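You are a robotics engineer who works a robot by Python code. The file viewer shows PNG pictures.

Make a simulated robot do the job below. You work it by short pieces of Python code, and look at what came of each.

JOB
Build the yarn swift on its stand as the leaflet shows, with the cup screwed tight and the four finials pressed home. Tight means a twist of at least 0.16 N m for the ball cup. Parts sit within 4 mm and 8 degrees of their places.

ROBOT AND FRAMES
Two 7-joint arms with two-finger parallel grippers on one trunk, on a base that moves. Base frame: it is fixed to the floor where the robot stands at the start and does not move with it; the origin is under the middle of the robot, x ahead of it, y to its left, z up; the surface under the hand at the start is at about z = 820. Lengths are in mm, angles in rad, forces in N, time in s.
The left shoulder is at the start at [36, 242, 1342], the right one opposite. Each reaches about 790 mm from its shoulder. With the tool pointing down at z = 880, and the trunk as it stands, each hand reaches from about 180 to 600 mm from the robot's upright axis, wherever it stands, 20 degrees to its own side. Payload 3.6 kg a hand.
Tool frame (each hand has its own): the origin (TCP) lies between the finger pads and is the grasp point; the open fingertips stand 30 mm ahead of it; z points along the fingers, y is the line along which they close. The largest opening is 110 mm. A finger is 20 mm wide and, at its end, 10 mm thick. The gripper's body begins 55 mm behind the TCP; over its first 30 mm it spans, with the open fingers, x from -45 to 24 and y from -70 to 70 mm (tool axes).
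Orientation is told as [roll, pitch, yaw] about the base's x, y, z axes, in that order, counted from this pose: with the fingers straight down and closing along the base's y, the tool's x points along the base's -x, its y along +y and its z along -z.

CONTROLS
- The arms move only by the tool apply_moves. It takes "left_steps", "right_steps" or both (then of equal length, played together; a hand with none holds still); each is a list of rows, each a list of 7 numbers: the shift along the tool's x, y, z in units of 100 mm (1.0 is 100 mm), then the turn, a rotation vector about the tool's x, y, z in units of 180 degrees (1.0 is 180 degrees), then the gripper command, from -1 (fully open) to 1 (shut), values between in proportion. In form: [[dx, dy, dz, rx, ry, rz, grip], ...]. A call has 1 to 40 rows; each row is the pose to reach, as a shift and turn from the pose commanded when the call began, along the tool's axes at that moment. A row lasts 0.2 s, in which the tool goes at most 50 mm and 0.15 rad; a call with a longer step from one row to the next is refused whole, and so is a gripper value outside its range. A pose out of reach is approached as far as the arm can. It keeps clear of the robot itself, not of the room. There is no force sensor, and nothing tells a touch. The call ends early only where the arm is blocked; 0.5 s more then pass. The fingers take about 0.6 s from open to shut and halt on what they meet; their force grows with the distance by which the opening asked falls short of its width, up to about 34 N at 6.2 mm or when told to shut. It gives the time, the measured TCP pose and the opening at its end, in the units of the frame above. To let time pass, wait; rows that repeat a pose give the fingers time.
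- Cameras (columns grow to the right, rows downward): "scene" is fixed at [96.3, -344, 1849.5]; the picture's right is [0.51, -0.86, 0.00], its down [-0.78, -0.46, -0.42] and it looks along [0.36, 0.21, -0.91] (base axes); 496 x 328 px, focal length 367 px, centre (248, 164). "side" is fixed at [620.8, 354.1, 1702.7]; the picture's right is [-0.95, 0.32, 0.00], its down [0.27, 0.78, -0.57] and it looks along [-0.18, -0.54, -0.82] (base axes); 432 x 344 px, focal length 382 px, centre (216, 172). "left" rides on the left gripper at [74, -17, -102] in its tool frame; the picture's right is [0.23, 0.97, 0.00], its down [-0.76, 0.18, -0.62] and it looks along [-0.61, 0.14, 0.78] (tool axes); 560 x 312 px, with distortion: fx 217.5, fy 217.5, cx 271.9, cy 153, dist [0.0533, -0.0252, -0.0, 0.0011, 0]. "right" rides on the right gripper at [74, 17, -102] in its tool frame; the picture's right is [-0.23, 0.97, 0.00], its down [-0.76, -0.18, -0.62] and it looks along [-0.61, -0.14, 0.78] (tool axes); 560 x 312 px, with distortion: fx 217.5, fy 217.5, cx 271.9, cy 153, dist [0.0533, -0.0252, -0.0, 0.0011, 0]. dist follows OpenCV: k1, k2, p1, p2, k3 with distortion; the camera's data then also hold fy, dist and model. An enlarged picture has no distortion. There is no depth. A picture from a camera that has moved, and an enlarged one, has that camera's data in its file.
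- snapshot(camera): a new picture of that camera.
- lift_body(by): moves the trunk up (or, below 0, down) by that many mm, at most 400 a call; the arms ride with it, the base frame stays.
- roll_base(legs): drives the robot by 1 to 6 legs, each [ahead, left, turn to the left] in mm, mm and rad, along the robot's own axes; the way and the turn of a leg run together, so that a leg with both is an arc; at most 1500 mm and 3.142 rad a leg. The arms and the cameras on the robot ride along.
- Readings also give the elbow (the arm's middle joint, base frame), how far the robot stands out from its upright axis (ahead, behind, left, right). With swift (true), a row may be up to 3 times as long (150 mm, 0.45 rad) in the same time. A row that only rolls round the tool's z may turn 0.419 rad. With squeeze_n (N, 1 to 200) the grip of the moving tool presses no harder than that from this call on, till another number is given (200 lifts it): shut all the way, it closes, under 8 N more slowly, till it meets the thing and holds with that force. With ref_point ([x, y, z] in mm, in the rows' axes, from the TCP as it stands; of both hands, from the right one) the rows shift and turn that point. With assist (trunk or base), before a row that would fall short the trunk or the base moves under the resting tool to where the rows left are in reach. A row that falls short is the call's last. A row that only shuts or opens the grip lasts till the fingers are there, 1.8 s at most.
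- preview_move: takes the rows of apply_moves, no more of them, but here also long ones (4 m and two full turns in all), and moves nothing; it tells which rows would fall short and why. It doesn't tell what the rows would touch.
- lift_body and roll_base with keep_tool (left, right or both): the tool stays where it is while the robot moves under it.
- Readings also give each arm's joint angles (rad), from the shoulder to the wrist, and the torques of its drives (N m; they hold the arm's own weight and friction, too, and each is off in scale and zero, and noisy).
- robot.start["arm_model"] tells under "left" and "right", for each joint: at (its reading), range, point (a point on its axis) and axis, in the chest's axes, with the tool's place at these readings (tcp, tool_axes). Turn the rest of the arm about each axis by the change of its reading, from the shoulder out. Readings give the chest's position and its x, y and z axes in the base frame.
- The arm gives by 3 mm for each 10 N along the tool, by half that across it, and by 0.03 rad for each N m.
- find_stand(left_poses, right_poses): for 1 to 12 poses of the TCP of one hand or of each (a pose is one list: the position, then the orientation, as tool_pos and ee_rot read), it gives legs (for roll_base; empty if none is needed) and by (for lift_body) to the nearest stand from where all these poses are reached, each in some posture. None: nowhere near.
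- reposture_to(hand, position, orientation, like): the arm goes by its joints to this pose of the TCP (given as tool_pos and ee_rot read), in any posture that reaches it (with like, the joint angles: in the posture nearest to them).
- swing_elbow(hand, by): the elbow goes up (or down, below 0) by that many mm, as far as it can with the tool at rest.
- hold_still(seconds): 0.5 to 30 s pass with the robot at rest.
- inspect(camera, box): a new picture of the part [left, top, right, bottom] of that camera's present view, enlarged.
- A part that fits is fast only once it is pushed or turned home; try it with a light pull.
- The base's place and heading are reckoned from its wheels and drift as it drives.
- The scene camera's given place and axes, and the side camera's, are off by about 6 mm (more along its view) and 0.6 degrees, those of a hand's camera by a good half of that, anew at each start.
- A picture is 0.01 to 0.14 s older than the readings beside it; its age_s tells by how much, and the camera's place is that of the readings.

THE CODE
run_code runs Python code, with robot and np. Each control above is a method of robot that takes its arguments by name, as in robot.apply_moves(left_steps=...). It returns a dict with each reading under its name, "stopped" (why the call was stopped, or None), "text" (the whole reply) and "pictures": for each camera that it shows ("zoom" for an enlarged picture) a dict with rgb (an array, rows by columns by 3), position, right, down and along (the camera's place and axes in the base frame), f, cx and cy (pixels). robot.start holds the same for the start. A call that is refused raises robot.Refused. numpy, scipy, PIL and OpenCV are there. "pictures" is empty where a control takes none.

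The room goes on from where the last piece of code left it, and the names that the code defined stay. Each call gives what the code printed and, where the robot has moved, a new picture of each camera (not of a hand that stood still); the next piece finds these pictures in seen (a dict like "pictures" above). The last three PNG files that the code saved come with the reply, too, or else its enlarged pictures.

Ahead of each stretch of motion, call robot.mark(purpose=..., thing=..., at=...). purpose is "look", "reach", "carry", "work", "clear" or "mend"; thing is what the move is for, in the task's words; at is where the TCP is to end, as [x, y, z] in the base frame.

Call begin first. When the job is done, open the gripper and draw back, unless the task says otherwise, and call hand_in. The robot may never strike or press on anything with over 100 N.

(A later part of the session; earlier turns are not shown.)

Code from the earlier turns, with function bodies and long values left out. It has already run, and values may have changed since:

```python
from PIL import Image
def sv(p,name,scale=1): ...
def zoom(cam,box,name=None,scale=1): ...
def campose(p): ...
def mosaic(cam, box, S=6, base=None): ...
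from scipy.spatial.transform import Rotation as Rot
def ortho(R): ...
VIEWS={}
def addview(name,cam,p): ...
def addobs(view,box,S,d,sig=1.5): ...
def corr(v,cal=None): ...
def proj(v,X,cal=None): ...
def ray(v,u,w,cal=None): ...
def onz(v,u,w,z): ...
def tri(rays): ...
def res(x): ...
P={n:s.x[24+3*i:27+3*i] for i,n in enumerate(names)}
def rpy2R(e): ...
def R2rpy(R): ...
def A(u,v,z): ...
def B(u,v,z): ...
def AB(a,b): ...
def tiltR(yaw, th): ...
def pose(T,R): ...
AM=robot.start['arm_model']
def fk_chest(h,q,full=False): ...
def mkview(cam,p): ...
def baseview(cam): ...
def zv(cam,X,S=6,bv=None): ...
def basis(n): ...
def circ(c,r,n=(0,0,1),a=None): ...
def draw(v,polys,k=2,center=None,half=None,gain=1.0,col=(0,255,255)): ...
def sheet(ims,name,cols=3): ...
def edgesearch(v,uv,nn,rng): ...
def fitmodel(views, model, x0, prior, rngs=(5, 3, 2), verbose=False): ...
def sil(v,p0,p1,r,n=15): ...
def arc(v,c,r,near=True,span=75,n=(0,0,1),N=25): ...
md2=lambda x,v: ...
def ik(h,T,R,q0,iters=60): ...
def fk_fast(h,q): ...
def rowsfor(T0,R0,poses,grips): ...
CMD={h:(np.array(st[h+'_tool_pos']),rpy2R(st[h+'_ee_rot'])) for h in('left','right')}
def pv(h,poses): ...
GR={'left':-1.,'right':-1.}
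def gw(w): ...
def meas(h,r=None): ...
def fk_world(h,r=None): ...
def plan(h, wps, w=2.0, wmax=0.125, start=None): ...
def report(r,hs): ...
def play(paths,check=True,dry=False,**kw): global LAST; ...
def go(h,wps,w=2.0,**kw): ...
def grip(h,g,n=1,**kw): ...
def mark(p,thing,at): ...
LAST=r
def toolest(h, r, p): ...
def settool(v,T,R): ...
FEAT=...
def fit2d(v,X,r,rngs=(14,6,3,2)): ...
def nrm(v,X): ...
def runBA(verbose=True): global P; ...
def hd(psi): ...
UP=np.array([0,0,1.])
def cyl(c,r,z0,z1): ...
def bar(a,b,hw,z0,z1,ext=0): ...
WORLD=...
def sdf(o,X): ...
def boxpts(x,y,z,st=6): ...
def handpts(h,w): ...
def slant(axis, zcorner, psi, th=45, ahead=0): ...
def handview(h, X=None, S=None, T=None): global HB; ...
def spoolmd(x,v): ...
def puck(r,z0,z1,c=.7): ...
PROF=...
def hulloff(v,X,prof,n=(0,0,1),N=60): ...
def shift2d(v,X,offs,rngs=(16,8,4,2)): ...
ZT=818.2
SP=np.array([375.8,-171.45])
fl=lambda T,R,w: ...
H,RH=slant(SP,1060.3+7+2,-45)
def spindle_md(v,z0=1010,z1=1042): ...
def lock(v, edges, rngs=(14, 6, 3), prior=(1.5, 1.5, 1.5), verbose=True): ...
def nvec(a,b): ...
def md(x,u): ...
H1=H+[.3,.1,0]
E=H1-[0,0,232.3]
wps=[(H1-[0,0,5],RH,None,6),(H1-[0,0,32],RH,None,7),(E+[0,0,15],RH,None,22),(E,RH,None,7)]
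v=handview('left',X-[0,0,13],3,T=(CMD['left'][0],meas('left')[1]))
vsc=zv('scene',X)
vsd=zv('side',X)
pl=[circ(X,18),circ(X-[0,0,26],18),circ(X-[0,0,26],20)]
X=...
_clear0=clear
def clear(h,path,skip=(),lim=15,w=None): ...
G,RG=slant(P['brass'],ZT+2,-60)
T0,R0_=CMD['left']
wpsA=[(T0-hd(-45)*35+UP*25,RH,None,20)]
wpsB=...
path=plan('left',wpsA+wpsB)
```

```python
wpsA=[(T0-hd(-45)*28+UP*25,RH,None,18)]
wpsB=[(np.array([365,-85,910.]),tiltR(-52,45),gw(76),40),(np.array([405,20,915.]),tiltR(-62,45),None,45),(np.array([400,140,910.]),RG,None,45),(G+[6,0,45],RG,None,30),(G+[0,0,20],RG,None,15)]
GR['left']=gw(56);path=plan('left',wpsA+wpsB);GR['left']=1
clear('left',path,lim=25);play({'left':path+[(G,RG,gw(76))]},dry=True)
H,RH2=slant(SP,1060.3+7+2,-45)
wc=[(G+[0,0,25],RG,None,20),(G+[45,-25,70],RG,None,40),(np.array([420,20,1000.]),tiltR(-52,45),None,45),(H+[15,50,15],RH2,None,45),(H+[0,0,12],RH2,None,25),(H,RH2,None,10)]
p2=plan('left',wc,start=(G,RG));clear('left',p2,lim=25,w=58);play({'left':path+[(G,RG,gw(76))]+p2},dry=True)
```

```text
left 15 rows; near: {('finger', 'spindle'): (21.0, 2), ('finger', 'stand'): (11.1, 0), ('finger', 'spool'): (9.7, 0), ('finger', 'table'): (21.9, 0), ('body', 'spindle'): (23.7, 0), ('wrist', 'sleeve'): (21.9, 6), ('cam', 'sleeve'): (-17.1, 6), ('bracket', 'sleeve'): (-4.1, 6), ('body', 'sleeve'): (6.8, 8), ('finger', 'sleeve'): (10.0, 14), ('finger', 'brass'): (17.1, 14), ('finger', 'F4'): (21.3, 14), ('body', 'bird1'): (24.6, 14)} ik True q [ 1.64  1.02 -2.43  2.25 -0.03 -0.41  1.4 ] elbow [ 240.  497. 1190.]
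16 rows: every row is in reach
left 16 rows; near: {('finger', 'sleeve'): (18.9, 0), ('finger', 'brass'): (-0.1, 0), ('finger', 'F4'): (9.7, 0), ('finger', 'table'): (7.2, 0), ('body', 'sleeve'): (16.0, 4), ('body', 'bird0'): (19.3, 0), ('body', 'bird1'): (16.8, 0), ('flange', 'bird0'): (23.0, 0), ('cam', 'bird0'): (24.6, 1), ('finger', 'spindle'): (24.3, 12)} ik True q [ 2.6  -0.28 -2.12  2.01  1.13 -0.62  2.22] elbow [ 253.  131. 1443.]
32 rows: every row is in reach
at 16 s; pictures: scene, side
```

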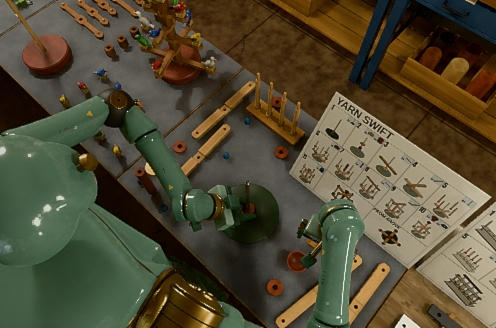

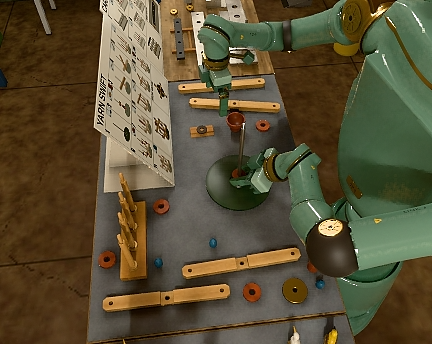

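```python
wpsB=[(np.array([385,-85,915.]),tiltR(-52,45),gw(76),40),(np.array([450,-10,925.]),tiltR(-62,45),None,45),(np.array([425,135,915.]),RG,None,45),(G+[6,0,45],RG,None,30),(G+[0,0,20],RG,None,15)]
GR['left']=gw(56);path=plan('left',wpsA+wpsB);GR['left']=1
clear('left',path,lim=25);play({'left':path+[(G,RG,gw(76))]},dry=True)
```

```text
left 16 rows; near: {('finger', 'spindle'): (16.1, 3), ('finger', 'stand'): (11.2, 0), ('finger', 'spool'): (9.7, 0), ('finger', 'table'): (22.0, 0), ('body', 'spindle'): (23.9, 0), ('finger', 'sleeve'): (10.0, 15), ('body', 'sleeve'): (21.2, 12), ('finger', 'brass'): (17.1, 15), ('finger', 'F4'): (21.3, 15), ('body', 'bird1'): (24.6, 15)} ik True q [ 1.61  1.04 -2.39  2.25  0.03 -0.4   1.33] elbow [ 235.  499. 1185.]
17 rows: every row is in reach
at 16 s; pictures: scene, side
```

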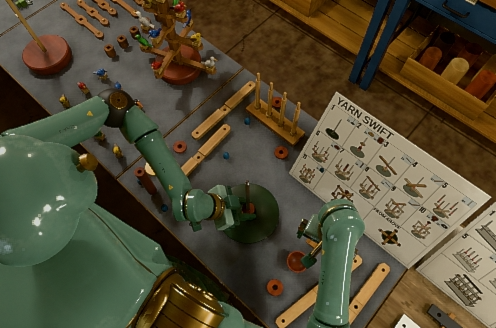

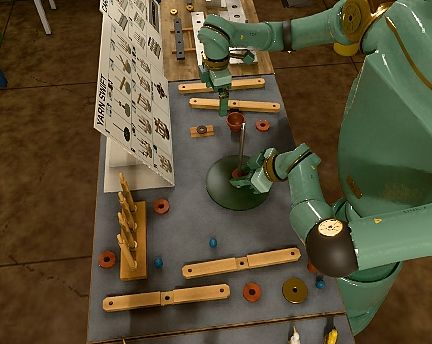

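```python
mark('clear','red spool',wpsA[0][0]);grip('left',gw(56))
mark('reach','brass disc',G);go('left',wpsA+wpsB)
def tv(h): return (CMD[h][0],meas(h)[1])
X=P['brass'];v=handview('left',X,2,T=tv('left'));vsc=zv('scene',X);vsd=zv('side',X)
e=[X+hulloff(v,X,PROF['brass']),circ(X,6.2)]
d=lock(v,e,(14,6,3,2))
sheet([draw(u,[X+hulloff(u,X,PROF['brass']),circ(X,6.2)]+fl(v['T'],v['Rt'],76),1.3,gain=1.3) for u in(v,vsc,vsd)],'a.png',3)
```

```text
left t 16.1 TCP [ 365.8 -162.6  867. ] -cmd [-0.3 -1.2  1.7] rot err [-0.0012  0.0018  0.0013] w 55.6 elbow [351.7, 178.3, 1126.2] q [1.422, -0.119, -2.091, 1.733, 0.654, -1.215, 1.979] tau [11.47, -2.89, 6.51, 2.08, -0.86, -0.02, 0.1] chest [42.2, -1.2, 1222.2]
left t 19.8 TCP [349.  161.  870.3] -cmd [-1.6 -2.6  1.8] rot err [0.0012 0.0007 0.0032] w 75.8 elbow [218.9, 508.3, 1168.6] q [1.487, 1.084, -2.248, 2.251, 0.208, -0.422, 1.11] tau [8.2, 1.18, 4.55, 3.68, -0.51, 0.47, 0.07] chest [42.0, 0.3, 1223.5]
  hand view shift [-1.44  1.01  1.56]
at 20 s; pictures: scene, left, side
```

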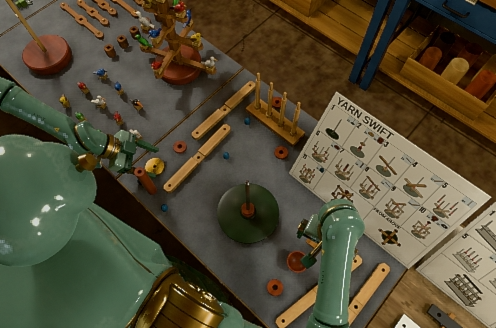

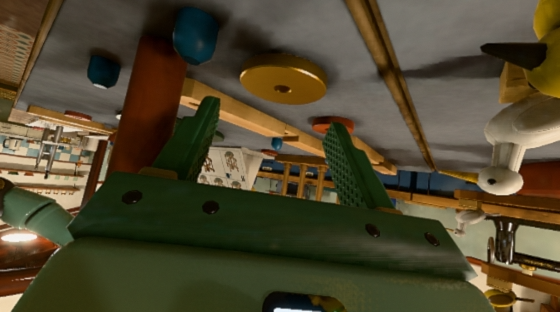

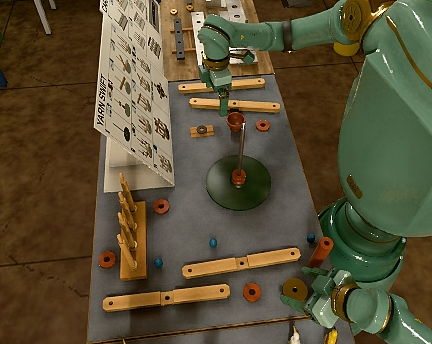

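```python
_sheet0=sheet
def sheet(ims,name='a.png',cols=3,maxw=1600):
    _sheet0(ims,name,cols);im=Image.open(name)
    if im.width>maxw: im.resize((maxw,int(im.height*maxw/im.width)),Image.LANCZOS).save(name)
def lockmulti(h,items,T=None,rngs=(14,6,3,2),prior=(1.5,1.5,1.5)):
    # items: (aim point, zoom, edges(v)); returns the shift of the tool from its assumed pose
    T=T or tv(h);vs=[]
    for X,S,ef in items:
        v=handview(h,X,S,T=T);v['edges']=ef(v);v['rk']=max(1,S/3);vs.append(v)
    x=fitmodel(vs,lambda x,u:[e-x for e in u['edges']],[0,0,0],prior,rngs)
    for v in vs: settool(v,v['T']+x,v['Rt'])
    print('  tool shift',x.round(2));return x,vs
def it(n,k,S): return (P[n],S,lambda v:[P[n]+hulloff(v,P[n],PROF[k])])
PROF['finial']=[(8.5,-20.3),(9,-19.8),(9,-7),(8.3,-3),(3.9,0)]
d,vs=lockmulti('left',[it('brass','brass',3),(P['F4']-[0,0,10],2.5,it('F4','finial',3)[2]),(P['F3']-[0,0,10],4,it('F3','finial',3)[2])])
sheet([draw(u,u['edges'],1,gain=1.8) for u in vs]+[draw(u,[circ(P['brass'],29)]+fl(CMD['left'][0]+d,CMD['left'][1],76),1,gain=1.3) for u in(vsc,vsd)],'a.png',3)
```

```text
tool shift [-1.3   0.95  1.62]
at 20 s; pictures: a.png
```

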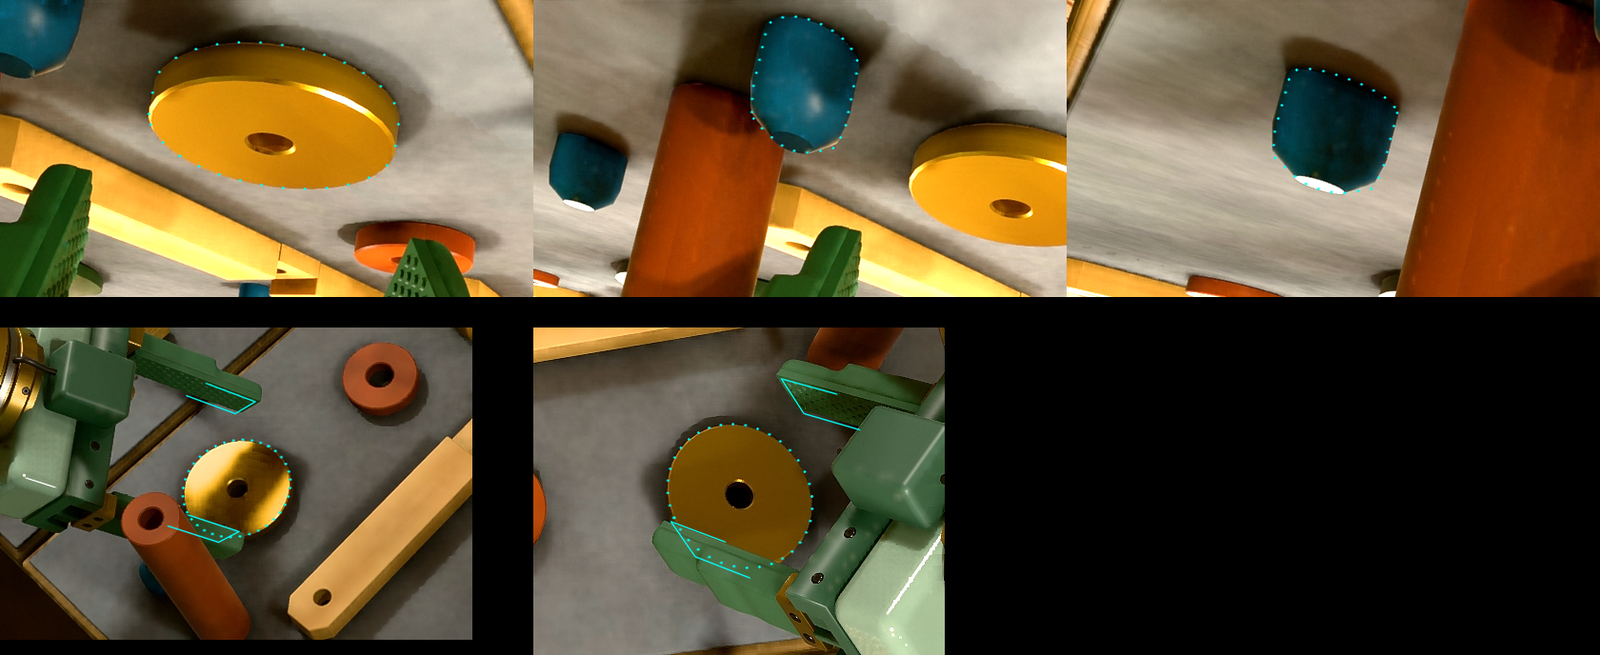

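```python
CMD['left']=(CMD['left'][0]+[-.6,.4,1.6],CMD['left'][1])
G,RG=slant(P['brass'],ZT+1.3,-60)
go('left',[(G+[0,0,6],RG,gw(72),10),(G,RG,None,5)],1.0)
grip('left',1,1,squeeze_n=30)
v=handview('left',P['brass'],2.5,T=tv('left'));im0=draw(v,[P['brass']+hulloff(v,P['brass'],PROF['brass'])],1.3,gain=1.6)
assert 53<LAST['left_grip_width']<59
del WORLD['brass']
H,RH=slant(SP,1060.3+7+1.3,-45)
wc=[(G+[0,0,25],RG,None,15),(G+[50,-25,70],RG,None,35),(np.array([425,20,1000.]),tiltR(-52,45),None,40),(H+[15,50,15],RH,None,40),(H+[0,0,12],RH,None,25),(H,RH,None,10)]
mark('carry','brass disc',H);go('left',wc)
X=np.r_[SP,1067.3+8]
v=handview('left',X-[0,0,10],2.2,T=tv('left'));vsc=zv('scene',X);vsd=zv('side',X)
sheet([im0]+[draw(u,[X+hulloff(u,X,PROF['brass']),circ(X,6.2)]+spindle_md(u,1032,1043),1.3,gain=1.3) for u in(v,vsc,vsd)],'a.png',2)
```

```text
left t 20.8 TCP [348.8 162.1 847.7] -cmd [-1.8 -1.5 -0.1] rot err [ 0.0007 -0.0004  0.0029] w 72.5 elbow [220.0, 502.7, 1154.9] q [1.382, 1.063, -2.189, 2.187, 0.138, -0.401, 1.129] tau [6.79, 1.05, 4.12, 2.83, -0.51, 0.37, 0.05] chest [42.1, 0.2, 1223.5]
left t 21.6 TCP [348.8 161.9 847.8] -cmd [-1.8 -1.7  0. ] rot err [-0.0021  0.0004 -0.0012] w 55.8 elbow [220.0, 502.7, 1154.9] q [1.381, 1.063, -2.187, 2.187, 0.136, -0.4, 1.129] tau [7.69, 1.18, 4.28, 3.13, -0.39, 0.25, 0.1] chest [42.1, 0.1, 1223.5]
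left t 26.0 TCP [ 365.4 -164.  1095.5] -cmd [-0.4 -2.6 -1.4] rot err [-0.0031  0.0009 -0.0014] w 55.7 elbow [350.4, 193.7, 1335.0] q [2.086, -0.072, -1.805, 2.004, 1.304, -1.213, 1.936] tau [11.88, 3.22, 7.15, -2.01, -1.07, -0.06, 0.07] chest [43.1, -1.1, 1221.9]
at 26 s; pictures: scene, left, side, a.png
```

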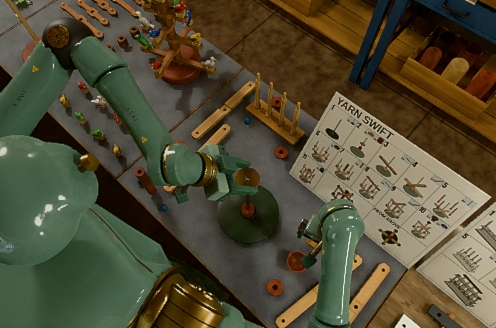

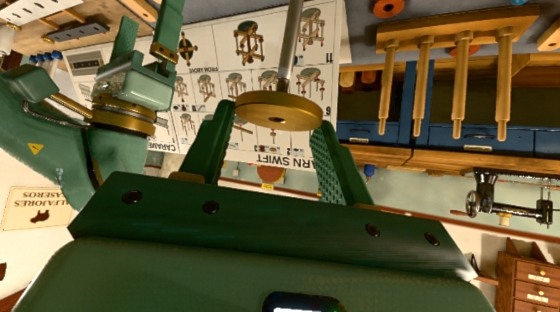

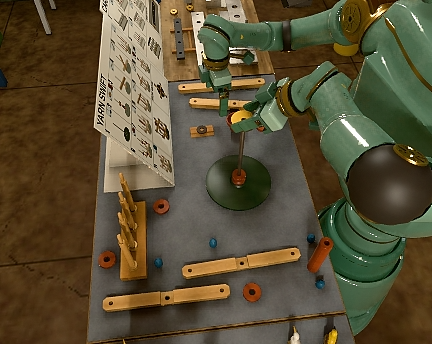

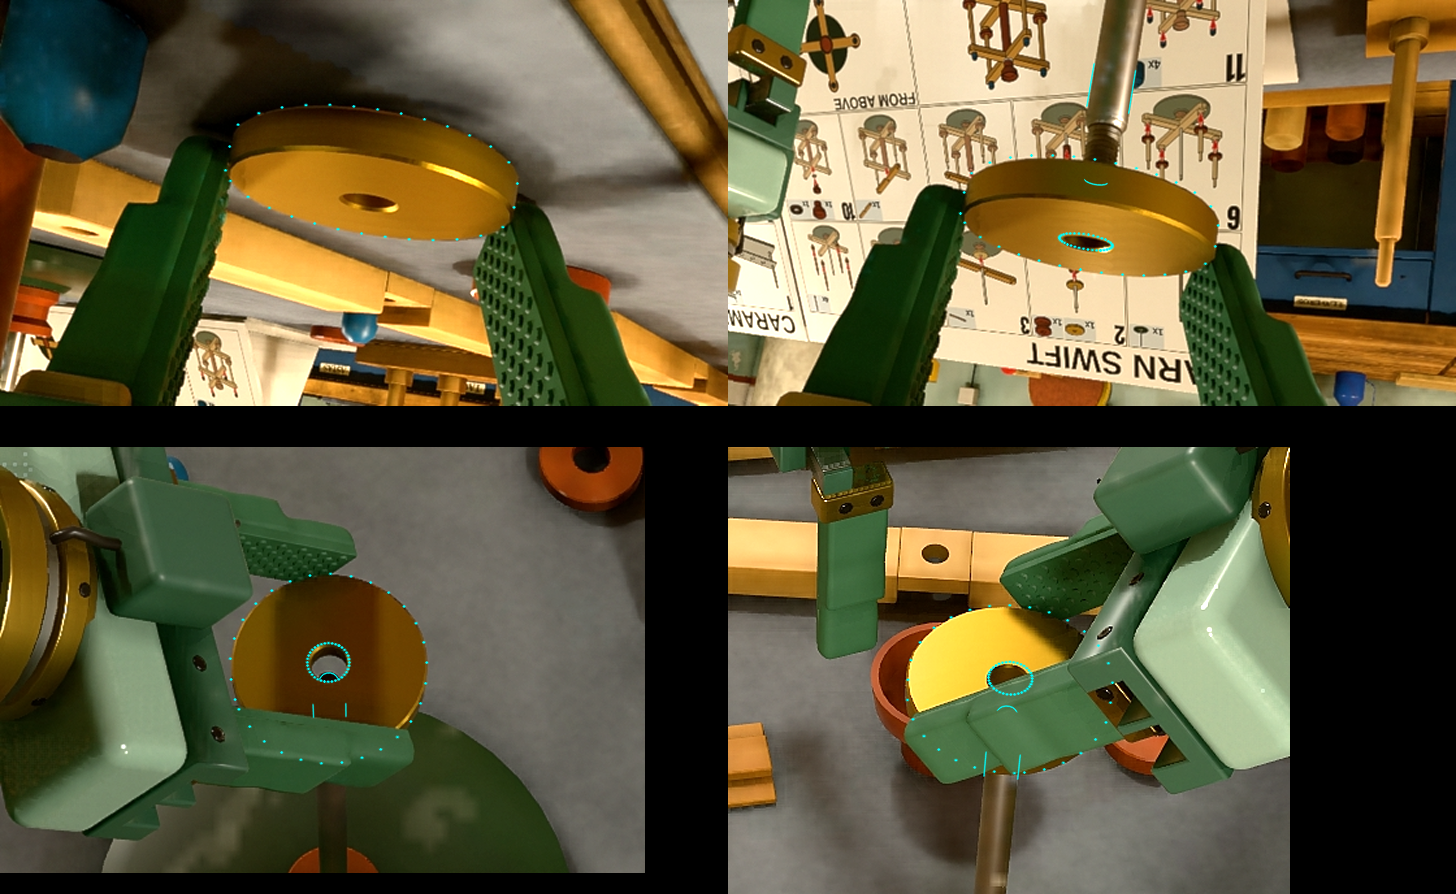

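```python
lock(v,sil(v,np.r_[SP,1028],np.r_[SP,1043],5,14),(6,3,2),prior=(.7,.7,.1))
def fitpuck(views,X,prof,rh,rngs=(5,3,2),tilt=.03):
    offs={id(u):hulloff(u,X,prof) for u in views}
    def md(x,u):
        Rr=Rot.from_rotvec([-x[4],x[3],0]).as_matrix();e=[x[:3]+offs[id(u)]@Rr.T]
        if rh: e.append(circ(x[:3]-[0,0,.35],rh,Rr[:,2]))
        return e
    x=fitmodel(views,md,list(X)+[0,0],[2,2,2,tilt,tilt],rngs);return x,md
x,md=fitpuck([v,vsc,vsd],X,PROF['brass'],5.8);print((x[:3]-X).round(2),x[3:].round(3))
dl=X-x[:3];assert np.linalg.norm(dl[:2])<1.5
H1=H+[dl[0],dl[1],0];E=H1-[0,0,x[2]-8-860.9]
mark('carry','brass disc',E)
go('left',[(H1-[0,0,5],RH,None,6),(H1-[0,0,27],RH,None,8),(E+[0,0,15],RH,None,24),(E,RH,None,7)],1.5)
X=np.r_[SP,868.5]
v=handview('left',X-[0,0,10],2.2,T=tv('left'));vsc=zv('scene',X);vsd=zv('side',X)
sheet([draw(u,[X+hulloff(u,X,PROF['brass'])]+sil(u,np.r_[SP,875],np.r_[SP,1000],5),1,gain=1.5) for u in(v,vsc,vsd)],'a.png',3)
```

```text
hand view shift [-0.67  0.28 -0.  ]
[0.08 0.13 0.24] [0.003 0.001]
left t 29.3 TCP [ 364.6 -162.9  890.8] -cmd [-1.1 -1.3  0.6] rot err [-0.003  -0.002  -0.0003] w 54.7 elbow [362.8, 170.5, 1165.4] q [1.56, -0.159, -2.128, 1.794, 0.723, -1.21, 2.075] tau [11.05, -1.31, 6.59, 0.93, -1.04, 0.07, 0.12] chest [42.0, 0.6, 1222.3]
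at 29 s; pictures: scene, left, side, a.png
```

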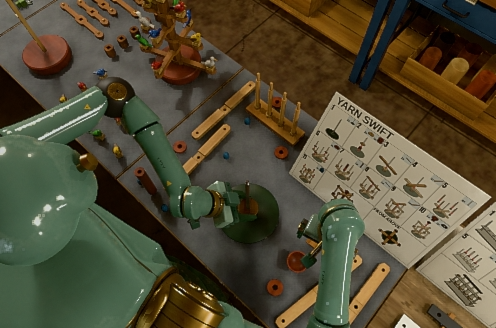

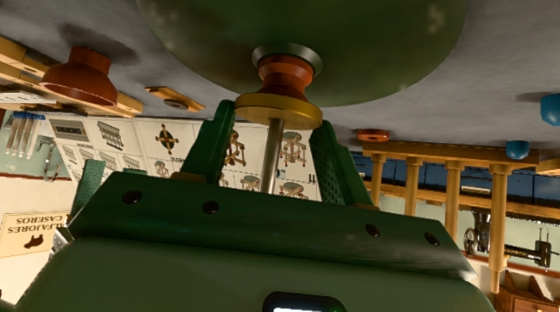

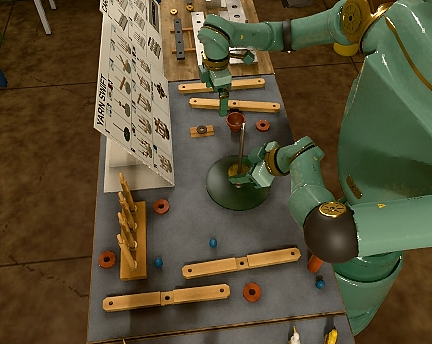

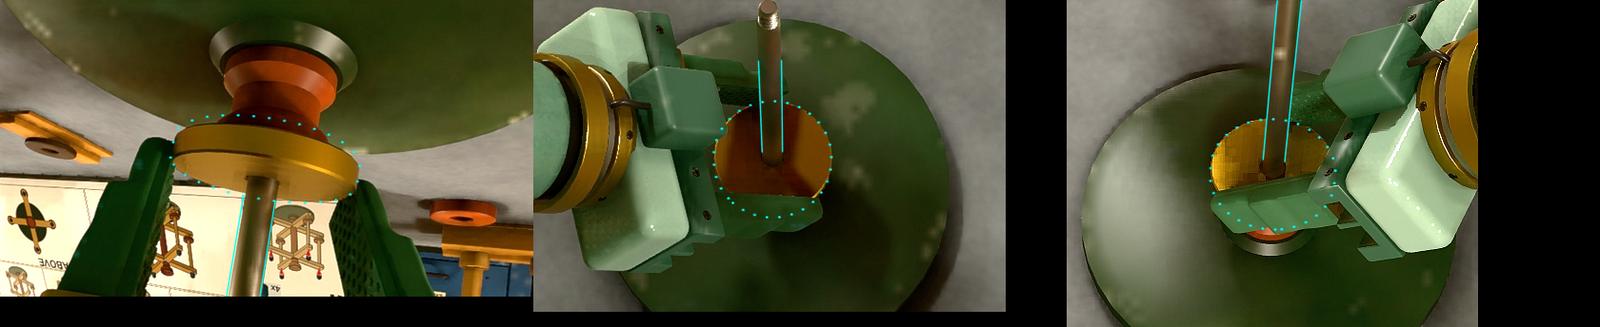

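```python
WORLD['brassS']=cyl(SP,29,860,869)
def armpose(a):
    d=P[a+'2']-P[a+'1'];return (P[a+'1']+P[a+'2'])/2,np.degrees(np.arctan2(d[1],d[0]))
cA,pA=armpose('A');print(cA,pA)
TH=25;OFF=42
G,RG=slant(cA,ZT+2,pA,TH,OFF)
T0,R0_=CMD['left']
wps=[(T0-hd(-45)*35+UP*25,R0_,None,18),(np.array([385,-70,945.]),tiltR(-40,38),gw(56),40),(G+[25,-20,75],tiltR(pA-12,TH),gw(50),40),(G+[0,0,40],RG,None,25),(G+[0,0,22],RG,None,15)]
GR['left']=gw(76);path=plan('left',wps);GR['left']=1
clear('left',path+[(G,RG,gw(50))],lim=25)
for psi in(0,-15):
    H,RH=slant(SP,1060.3+7+2,psi,TH,OFF);E=H-[0,0,198.5]
    p2=plan('left',[(G+[0,0,60],RG,None,25),(G+[-20,-60,255],None,None,45),(H+[0,0,12],RH,None,40),(H,RH,None,10),(E,RH,None,25)],start=(G,RG))
    clear('left',p2,lim=25,w=28,skip=['armA']);play({'left':path+[(G,RG,gw(50))]+p2},dry=True)
```

```text
[450.79791668  51.41948245 834.09442753] -8.973633066471772
left 14 rows; near: {('finger', 'spool'): (20.5, 0), ('finger', 'brassS'): (8.9, 0), ('body', 'spindle'): (24.3, 0), ('finger', 'spindle'): (21.5, 3), ('cam', 'sleeve'): (18.7, 10), ('finger', 'armA'): (10.2, 13), ('finger', 'table'): (2.0, 13), ('finger', 'ring3'): (19.5, 13), ('flange', 'sleeve'): (20.6, 13), ('wrist', 'sleeve'): (6.9, 13)} ik True q [ 1.67  0.25 -2.26  2.01  1.08 -1.27  2.33] elbow [ 369.  299. 1197.]
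left 23 rows; near: {('finger', 'table'): (8.7, 0), ('flange', 'sleeve'): (22.6, 0), ('wrist', 'sleeve'): (12.5, 0), ('cam', 'sleeve'): (19.6, 0), ('finger', 'spindle'): (22.4, 14), ('finger', 'brassS'): (8.6, 22), ('finger', 'spool'): (21.1, 22)} ik True q [ 1.41 -0.38 -1.86  1.51  1.52 -1.88  2.6 ] elbow [ 328.  100. 1136.]
37 rows: every row is in reach
left 23 rows; near: {('finger', 'table'): (8.6, 0), ('flange', 'sleeve'): (22.6, 0), ('wrist', 'sleeve'): (12.4, 0), ('cam', 'sleeve'): (19.6, 0), ('finger', 'spindle'): (22.4, 22), ('finger', 'brassS'): (8.6, 22), ('finger', 'spool'): (21.1, 22)} ik True q [ 1.69 -0.38 -2.05  1.64  1.5  -1.44  2.37] elbow [ 341.  102. 1208.]
37 rows: every row is in reach
at 29 s; pictures: scene, side
```

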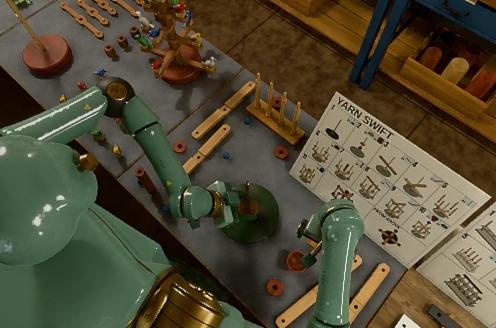

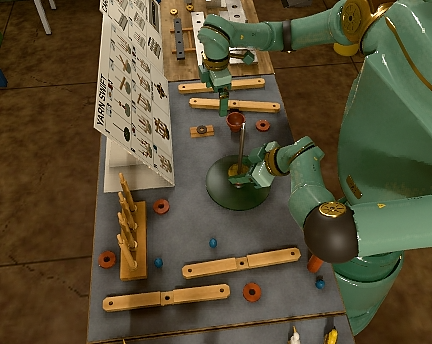

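```python
TH=22;OFF=42
G,RG=slant(cA,ZT+2,pA,TH,OFF)
wps=[(T0-hd(-45)*35+UP*25,R0_,None,18),(np.array([390,-70,945.]),tiltR(-40,36),gw(60),40),(G+[28,-24,75],tiltR(pA-10,TH),gw(50),40),(G+[0,0,40],RG,None,25),(G+[0,0,22],RG,None,15)]
mark('clear','brass disc',wps[0][0]);grip('left',gw(76))
clear('left',plan('left',wps)+[(G,RG,gw(50))],lim=22)
mark('reach','lower notch-up arm',G);go('left',wps)
def ith(n,S): return (P[n],S,lambda v:[circ(P[n],FEAT[n])])
d,vs=lockmulti('left',[ith('Ac',4),it('F2','finial',4),it('ring3','ring',4)])
vsc=zv('scene',G);vsd=zv('side',np.r_[SP,868]);X=np.r_[SP,868.5]
sheet([draw(u,u['edges'],1,gain=1.3) for u in vs]+[draw(vsc,fl(CMD['left'][0]+d,CMD['left'][1],50),1,gain=1.3),draw(vsd,[X+hulloff(vsd,X,PROF['brass'])],1,gain=1.3)],'a.png',3)
```

```text
left t 30.3 TCP [ 365.  -163.1  890.4] -cmd [-0.7 -1.5  0.2] rot err [ 0.0036  0.0026 -0.0009] w 75.4 elbow [362.6, 168.2, 1167.0] q [1.564, -0.162, -2.126, 1.791, 0.737, -1.206, 2.066] tau [11.75, -1.82, 6.52, 1.25, -0.81, -0.03, 0.06] chest [42.3, 0.4, 1222.3]
left 15 rows; near: {('finger', 'spool'): (20.5, 0), ('finger', 'brassS'): (8.9, 0), ('cam', 'sleeve'): (19.8, 12), ('finger', 'armA'): (10.2, 14), ('finger', 'ring3'): (19.3, 14), ('finger', 'table'): (2.0, 14), ('wrist', 'sleeve'): (15.2, 14)} ik True q [ 1.7   0.24 -2.27  1.98  1.15 -1.21  2.27] elbow [ 370.  296. 1205.]
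left t 33.5 TCP [407.7  56.8 874.1] -cmd [ 0.3 -1.5  0.3] rot err [ 0.0045  0.0043 -0.0029] w 50.1 elbow [369.3, 305.9, 1214.9] q [1.721, 0.272, -2.217, 2.025, 1.208, -1.262, 2.241] tau [13.17, -0.68, 5.81, 1.34, -0.51, 0.0, 0.07] chest [41.1, -0.8, 1224.8]
  tool shift [-0.42 -1.55  0.05]
at 34 s; pictures: scene, left, side, a.png
```

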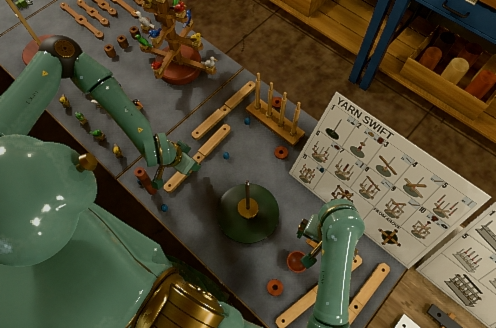

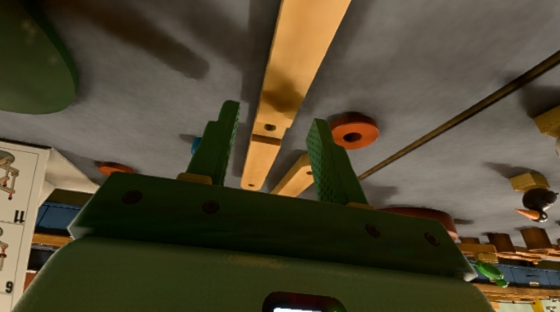

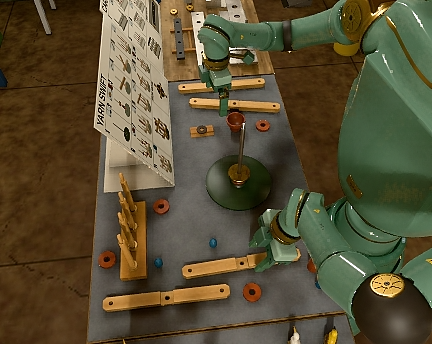

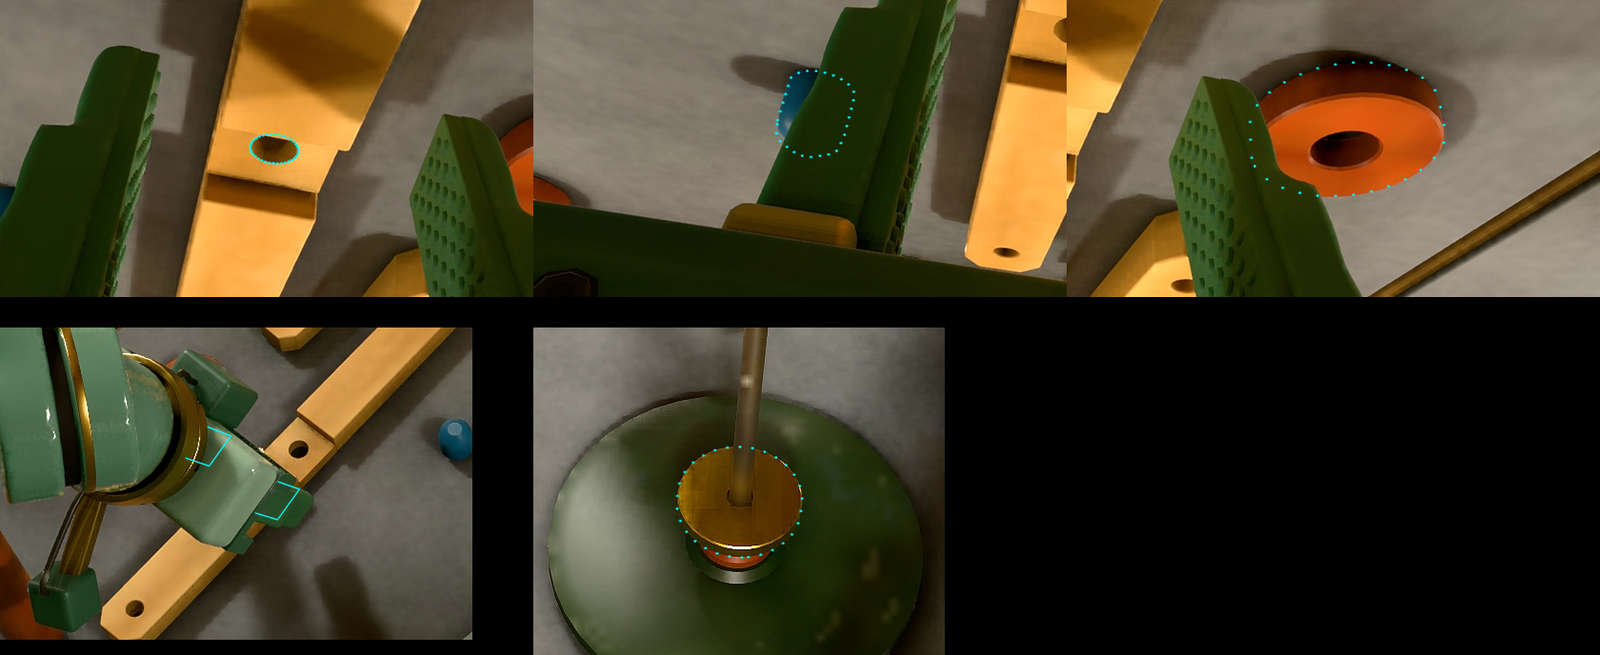

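```python
CMD['left']=(CMD['left'][0]+d,CMD['left'][1])
go('left',[(G+[0,0,6],RG,None,10),(G,RG,None,5)],1.0)
grip('left',1,1,squeeze_n=200)
assert 23<LAST['left_grip_width']<30
del WORLD['armA']
PSI=-6
H,RH=slant(SP,1060.3+7+2,PSI,TH,OFF)
wc=[(G+[0,0,50],RG,None,20),(G+[-20,-60,262],None,None,42),(H+[0,0,14],RH,None,35),(H,RH,None,10)]
mark('carry','lower notch-up arm',H);go('left',wc)
AW=14.
def armedges(c,psi,up,n=(0,0,1),ends=(1,-1),mid=True):
    # c: centre of the top face; up: notch faces up
    n=np.array(n,float);n/=np.linalg.norm(n);u=hd(psi)-n*(hd(psi)@n);u/=np.linalg.norm(u)
    return ([circ(c-n*(8 if up else 0),5.5,n)] if mid else [])+[circ(c+s*125.1*u,4.7,n) for s in ends]
X=np.r_[SP,1067.3+16]
v=handview('left',X-[0,0,15],2.5,T=tv('left'));vs=[zv(c,X+s*125*hd(PSI)) for c in('scene','side') for s in(0,1)]
sheet([draw(u,armedges(X,PSI,True)+spindle_md(u,1020,1043),1,gain=1.2) for u in[v]+vs],'a.png',3)
```

```text
left t 34.7 TCP [408.5  58.5 851.1] -cmd [ 1.1  0.2 -0.7] rot err [ 0.0045  0.0043 -0.0029] w 50.1 elbow [370.5, 300.8, 1200.6] q [1.672, 0.26, -2.244, 1.976, 1.148, -1.232, 2.241] tau [12.98, 0.05, 5.54, 1.54, -0.56, 0.1, 0.04] chest [41.0, -0.7, 1225.2]
left t 35.7 TCP [406.   58.3 853.4] -cmd [-1.4  0.   1.6] rot err [ 0.0026  0.0046 -0.0026] w 27.1 elbow [368.7, 298.3, 1201.0] q [1.674, 0.262, -2.244, 1.979, 1.15, -1.232, 2.243] tau [12.95, -0.44, 5.39, 1.35, -0.65, 0.0, 0.1] chest [40.8, -0.7, 1225.3]
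left t 39.6 TCP [ 332.4 -166.9 1101.7] -cmd [ 0.3 -0.   0.8] rot err [0.0043 0.0056 0.0032] w 27.1 elbow [294.0, 108.1, 1384.6] q [2.328, -0.353, -1.806, 1.641, 2.204, -1.426, 2.241] tau [9.17, 6.82, 5.13, -3.23, -0.75, 0.08, 0.03] chest [41.5, 0.5, 1223.3]
at 40 s; pictures: scene, left, side, a.png
```

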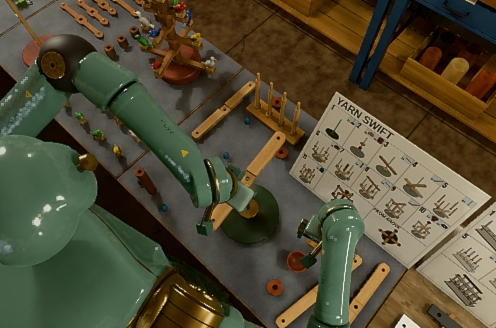

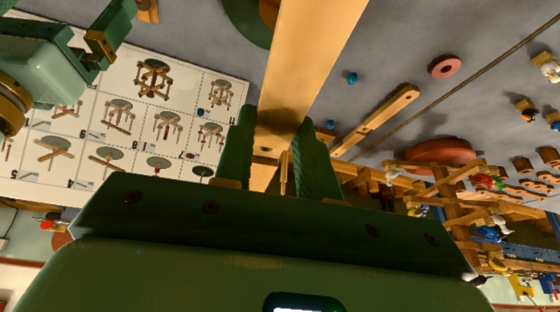

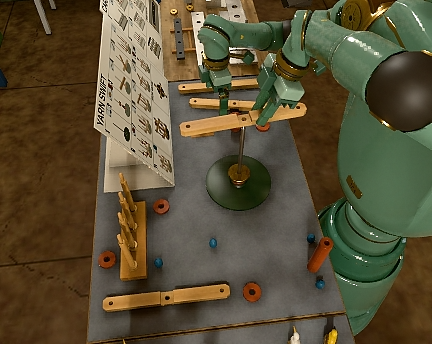

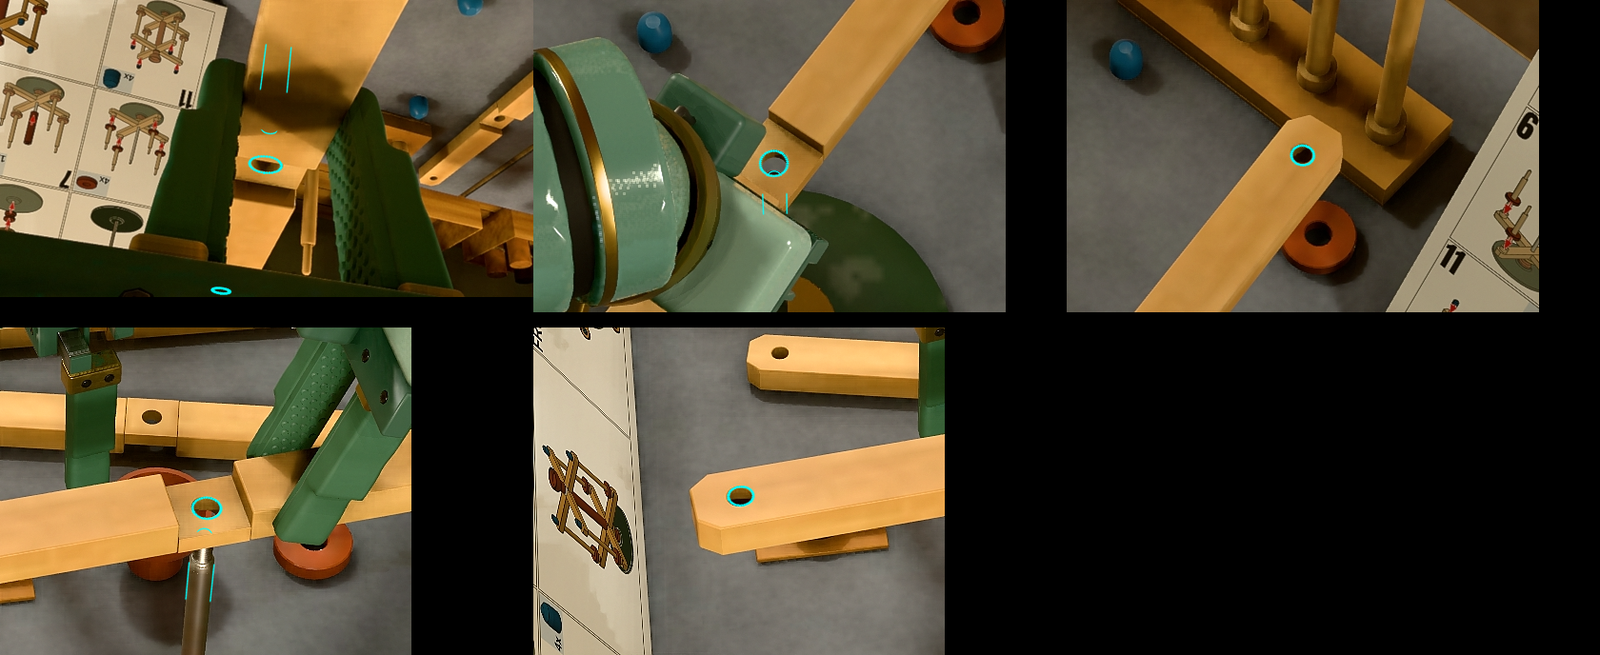

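```python
def fitarm(X,psi,up,spec,rngs=(5,3,2),show=True):
    # spec: list of (camera, which hole: -1,0,1)
    vs=[]
    for c,s in spec:
        u=zv(c,X+s*125*hd(psi));u['s']=s;vs.append(u)
    def md(x,u):
        n=UP-hd(x[3])*x[4]
        return armedges(x[:3],x[3],up,n,(u['s'],) if u['s'] else (),u['s']==0)
    x=fitmodel(vs,md,list(X)+[psi,0],[3,3,2,3,.02],rngs)
    ims=[draw(u,md(x,u),3,md(x,u)[0].mean(0),40,1.2) for u in vs]
    print('arm',x[:3].round(2),'psi',x[3].round(2),'slope',x[4].round(4));return x,ims
def fitspindle(spec,zr=(1000,1040)):
    vs=[zv(c,np.r_[SP,np.mean(zr)]) for c in spec]
    md=lambda x,u: sil(u,np.r_[x,zr[0]],np.r_[x,zr[1]],4.95,25)
    x=fitmodel(vs,md,SP,[1,1],(4,2,2));print('spindle off',(x-SP).round(2));return x,[draw(u,md(x,u),3,np.r_[x,np.mean(zr)],40,1.3) for u in vs]
x,ims=fitarm(X,PSI,True,[('scene',0),('scene',1),('side',0),('side',1),('side',-1)])
sp,im2=fitspindle(['side'])
u=zv('scene',np.r_[SP,830]);print('base rim',shift2d(u,np.r_[SP,868.5],[hulloff(u,np.r_[SP,868.5],PROF['brass'])],(3,2))-np.r_[SP,868.5])
sheet(ims+im2,'a.png',6)
```

```text
arm [ 376.18 -171.7  1083.66] psi -5.61 slope -0.0007
spindle off [0.25 0.5 ]
base rim [-0.20184943  0.05480133 -0.04747548]
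at 40 s; pictures: a.png
```

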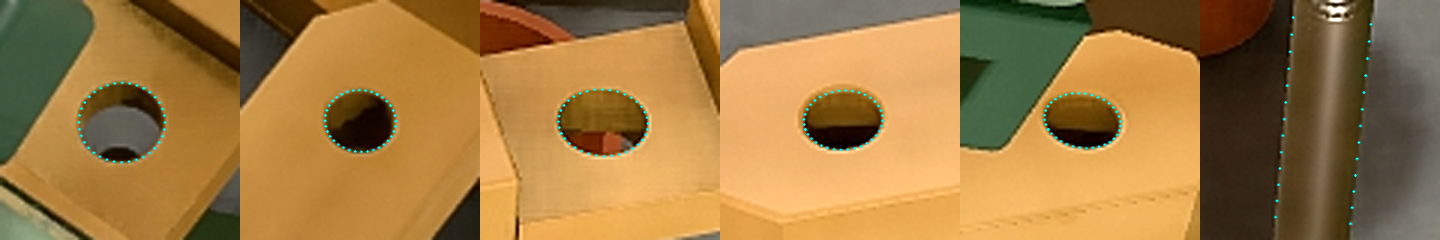

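```python
H1=H+[-.3,.25,0];E=H1-[0,0,x[2]-884.9]
mark('carry','lower notch-up arm',E)
go('left',[(H1-[0,0,5],RH,None,6),(H1-[0,0,30],RH,None,8),(E+[0,0,15],RH,None,24),(E,RH,None,7)],1.5)
xA,ims=fitarm(np.r_[SP,884.8],-5.6,True,[('scene',1),('side',0),('side',1),('side',-1)])
v=handview('left',np.r_[SP,875],2,T=tv('left'))
sheet(ims+[draw(zv('side',np.r_[SP,870]),[],1)[50:290,90:330]],'a.png',6)
cC,pC=armpose('C');print(cC,pC)
```

```text
left t 42.9 TCP [ 331.5 -166.6  901.9] -cmd [-0.3  0.  -0.2] rot err [ 0.0021  0.0018 -0.0015] w 27.1 elbow [338.0, 109.9, 1157.9] q [1.506, -0.356, -1.902, 1.552, 1.553, -1.714, 2.452] tau [10.24, -2.29, 7.11, 0.84, -0.82, 0.12, 0.01] chest [42.7, -0.5, 1222.4]
arm [ 375.58 -171.82  884.48] psi -5.94 slope 0.0006
[ 285.78647125 -444.56484625  834.09098952] -23.086328857660366
at 43 s; pictures: scene, left, side, a.png
```

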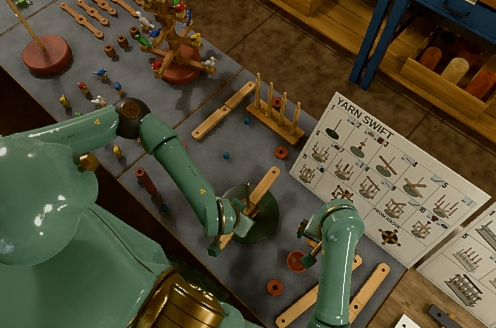

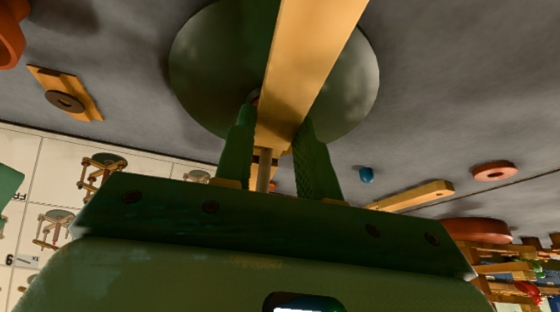

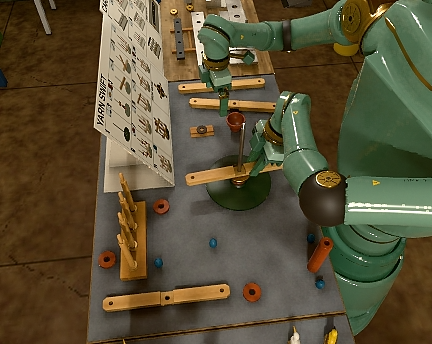

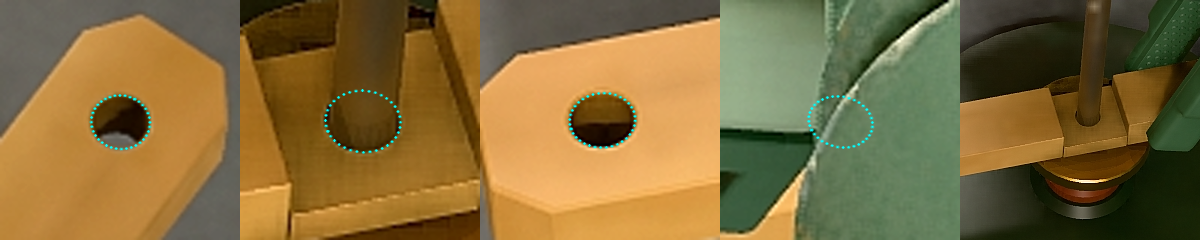

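```python
WORLD['lowA']=bar(SP-125*hd(-6)[:2],SP+125*hd(-6)[:2],14,868.5,884.5,15)
T0,R0_=CMD['left']
wl=[(T0-hd(-6)*10+UP*45,R0_,None,20),(np.array([330,-90,1000.]),tiltR(-15,25),None,40),(np.array([470,110,1030.]),tiltR(-30,30),gw(36),40)]
GC,RC=slant(cC,ZT+2,pC,TH,OFF)
wr=[(GC+[20,8,85],tiltR(pC+4,TH-4),gw(50),40),(GC+[0,0,40],RC,None,25),(GC+[0,0,22],RC,None,15)]
GR['left']=gw(50);pl_=plan('left',wl);GR['left']=1
pr=plan('right',wr);clear('left',pl_,lim=25);clear('right',pr+[(GC,RC,gw(50))],lim=25)
H,RH=slant(SP,1060.3+7+2-8,84,TH,OFF);E=H-[0,0,190]
wc=[(GC+[0,0,50],RC,None,20),(GC+[60,-10,150],tiltR(-5,TH),None,40),(np.array([355,-410,1112.]),tiltR(35,TH),None,40),(H+[0,0,22],RH,None,35),(H,RH,None,10)]
p2=plan('right',wc+[(E,RH,None,25)],start=(GC,RC));clear('right',p2,lim=25,w=28,skip=['armC'])
play({'left':pl_,'right':pr+[(GC,RC,gw(50))]+p2},dry=True)
```

```text
left 13 rows; near: {('finger', 'brassS'): (15.6, 0), ('finger', 'lowA'): (10.8, 0), ('body', 'spindle'): (21.2, 0)} ik True q [ 1.72  0.76 -1.69  2.15  1.49 -1.36  1.37] elbow [ 309.  434. 1224.]
right 10 rows; near: {('finger', 'armC'): (10.7, 9), ('finger', 'table'): (2.0, 9)} ik False q [-0.24 -0.11  0.77  2.39  2.73  2.07  2.21] elbow [ -28. -229.  920.]
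right 30 rows; near: {('finger', 'table'): (7.5, 0), ('finger', 'spindle'): (22.5, 21), ('body', 'spindle'): (20.2, 29), ('finger', 'lowA'): (9.5, 29), ('finger', 'brassS'): (8.3, 29), ('finger', 'spool'): (20.5, 29)} ik False q [ 0.22  0.33 -0.05  2.16  2.78  2.74  0.98] elbow [ 122. -342.  929.]
40 rows: right hand would fall short: row 18, 19, 20, 21, 22, 23, 24, 25, 26, 27, 28, 29, 30, 31, 32, 33, 34, 35, 36 (row 18: joint 5, 6 at its end (1 is at the shoulder); short by 9.0 mm and 0.052 rad; another posture of the arm reaches the last pose; with assist the robot looks for a place from which the rows are in reach)
at 43 s; pictures: scene, side
```

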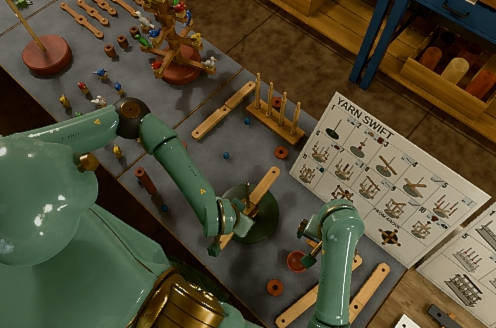

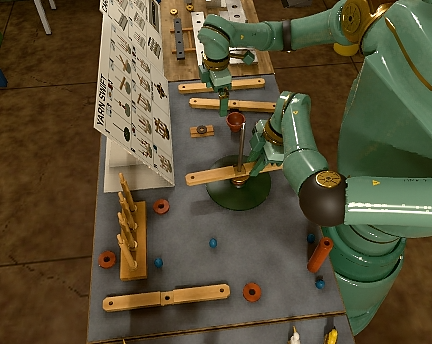

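```python
def chest(r=None):
    r=r or LAST;return ortho(np.array(r['chest axes']).T),np.array(r['chest position'])
def ikall(h,T,R,n=60,seed=0):
    A_,c=chest();lo,hi=np.array(AM[h]['range']).T;rs=np.random.RandomState(seed);out=[]
    for i in range(n):
        q,ok=ik(h,A_.T@(T-c),A_.T@R,lo+(hi-lo)*rs.rand(7))
        if ok: out.append(q)
    return out
def jpath(h,q0,q1,n=21):
    A_,c=chest();out=[]
    for s in np.linspace(0,1,n):
        T,R,pts,_=fk_fast(h,q0+(q1-q0)*s);out.append((c+A_@T,A_@R,c+pts@A_.T))
    return out
def jeval(h,q0,q1):
    ps=jpath(h,q0,q1);a,b=ps[0][0],ps[-1][0];dev=0;best=(1e9,)
    for T,R,pts in ps:
        t=np.clip((T-a)@(b-a)/max((b-a)@(b-a),1),0,1);dev=max(dev,np.linalg.norm(T-a-t*(b-a)))
        parts={n:(T+p@R.T,rad) for n,(p,rad) in handpts(h,110).items()};parts['fore']=(np.linspace(pts[3],pts[5],8),50)
        for pn,(X,rad) in parts.items():
            for on in('spindle','leaflet','cup','lowA'): best=min(best,(round(sdf(WORLD[on],X).min()-rad),pn,on))
            best=min(best,(round(X[:,2].min()-rad-ZT),pn,'table'))
    return round(dev),round(min(p[0][2] for p in ps)-min(a[2],b[2])),best
q0=np.array(LAST['right_joint angles'])
for T,R in((GC+[0,0,120],RC),(np.array([280,-480,1050.]),tiltR(-23,22))):
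    print('target',T.round(0))
    for q in sorted(ikall('right',T,R,50),key=lambda q:q[2]):
        if q[5]<0: print(q.round(2),'elbow',jpath('right',q,q,1)[0][2][3].round(0),jeval('right',q0,q))
```

```text
target [ 245. -427.  972.]
target [ 280. -480. 1050.]
[ 2.86  2.32 -2.2   2.45  2.23 -2.7   1.68] elbow [   2. -486. 1033.] (433, 0, (66, 'finger', 'cup'))
[ 2.11  2.1  -1.81  2.45  1.85 -1.85  1.33] elbow [ -58. -525. 1159.] (403, 0, (66, 'finger', 'cup'))
[ 0.23  2.55 -0.87  2.45  1.43 -0.29  1.22] elbow [  54. -435. 1467.] (272, 0, (64, 'finger', 'cup'))
[ 0.23  2.55 -0.87  2.45  1.43 -0.29  1.22] elbow [  54. -435. 1467.] (272, 0, (64, 'finger', 'cup'))
[ 0.23  2.55 -0.87  2.45  1.43 -0.29  1.22] elbow [  54. -435. 1467.] (272, 0, (64, 'finger', 'cup'))
[ 0.23  2.55 -0.87  2.45  1.43 -0.29  1.22] elbow [  54. -435. 1467.] (272, 0, (64, 'finger', 'cup'))
[-0.23  0.79  0.93  2.45  2.34 -2.84  1.79] elbow [  10. -480. 1023.] (313, 0, (66, 'finger', 'cup'))
[-0.23  0.79  0.93  2.45  2.34 -2.84  1.79] elbow [  10. -480. 1023.] (313, 0, (66, 'finger', 'cup'))
[-0.76  0.99  1.17  2.45  1.92 -2.07  1.39] elbow [ -45. -517. 1117.] (271, 0, (66, 'finger', 'cup'))
[ 1.31 -0.14  1.31  2.45  0.22 -2.84 -0.38] elbow [ 356. -227. 1112.] (422, 0, (25, 'fore', 'spindle'))
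[ 1.32 -0.14  1.31  2.45  0.19 -2.81 -0.41] elbow [ 356. -226. 1114.] (422, 0, (26, 'fore', 'spindle'))
[ 1.37 -0.15  1.34  2.45  0.02 -2.66 -0.58] elbow [ 361. -222. 1129.] (425, 0, (34, 'fore', 'spindle'))
[ 1.38 -0.16  1.35  2.45 -0.   -2.63 -0.6 ] elbow [ 362. -222. 1132.] (425, 0, (35, 'fore', 'spindle'))
[-1.11  1.05  1.38  2.45  1.84 -1.79  1.31] elbow [ -60. -526. 1171.] (249, 0, (62, 'finger', 'cup'))
[ 1.45 -0.17  1.39  2.45 -0.16 -2.48 -0.76] elbow [ 367. -218. 1152.] (428, 0, (45, 'fore', 'spindle'))
[ 1.77 -0.19  1.6   2.45 -0.6  -1.96 -1.22] elbow [ 373. -211. 1246.] (437, 0, (66, 'finger', 'cup'))
[ 1.78 -0.19  1.61  2.45 -0.61 -1.95 -1.23] elbow [ 373. -211. 1249.] (438, 0, (66, 'finger', 'cup'))
[ 2.   -0.17  1.75  2.45 -0.8  -1.65 -1.43] elbow [ 361. -217. 1311.] (440, 0, (66, 'finger', 'cup'))
[ 2.95  0.28  2.23  2.45 -1.29 -0.32 -2.18] elbow [ 169. -352. 1494.] (411, 0, (66, 'finger', 'cup'))
at 43 s; pictures: none, as the robot has not moved
```

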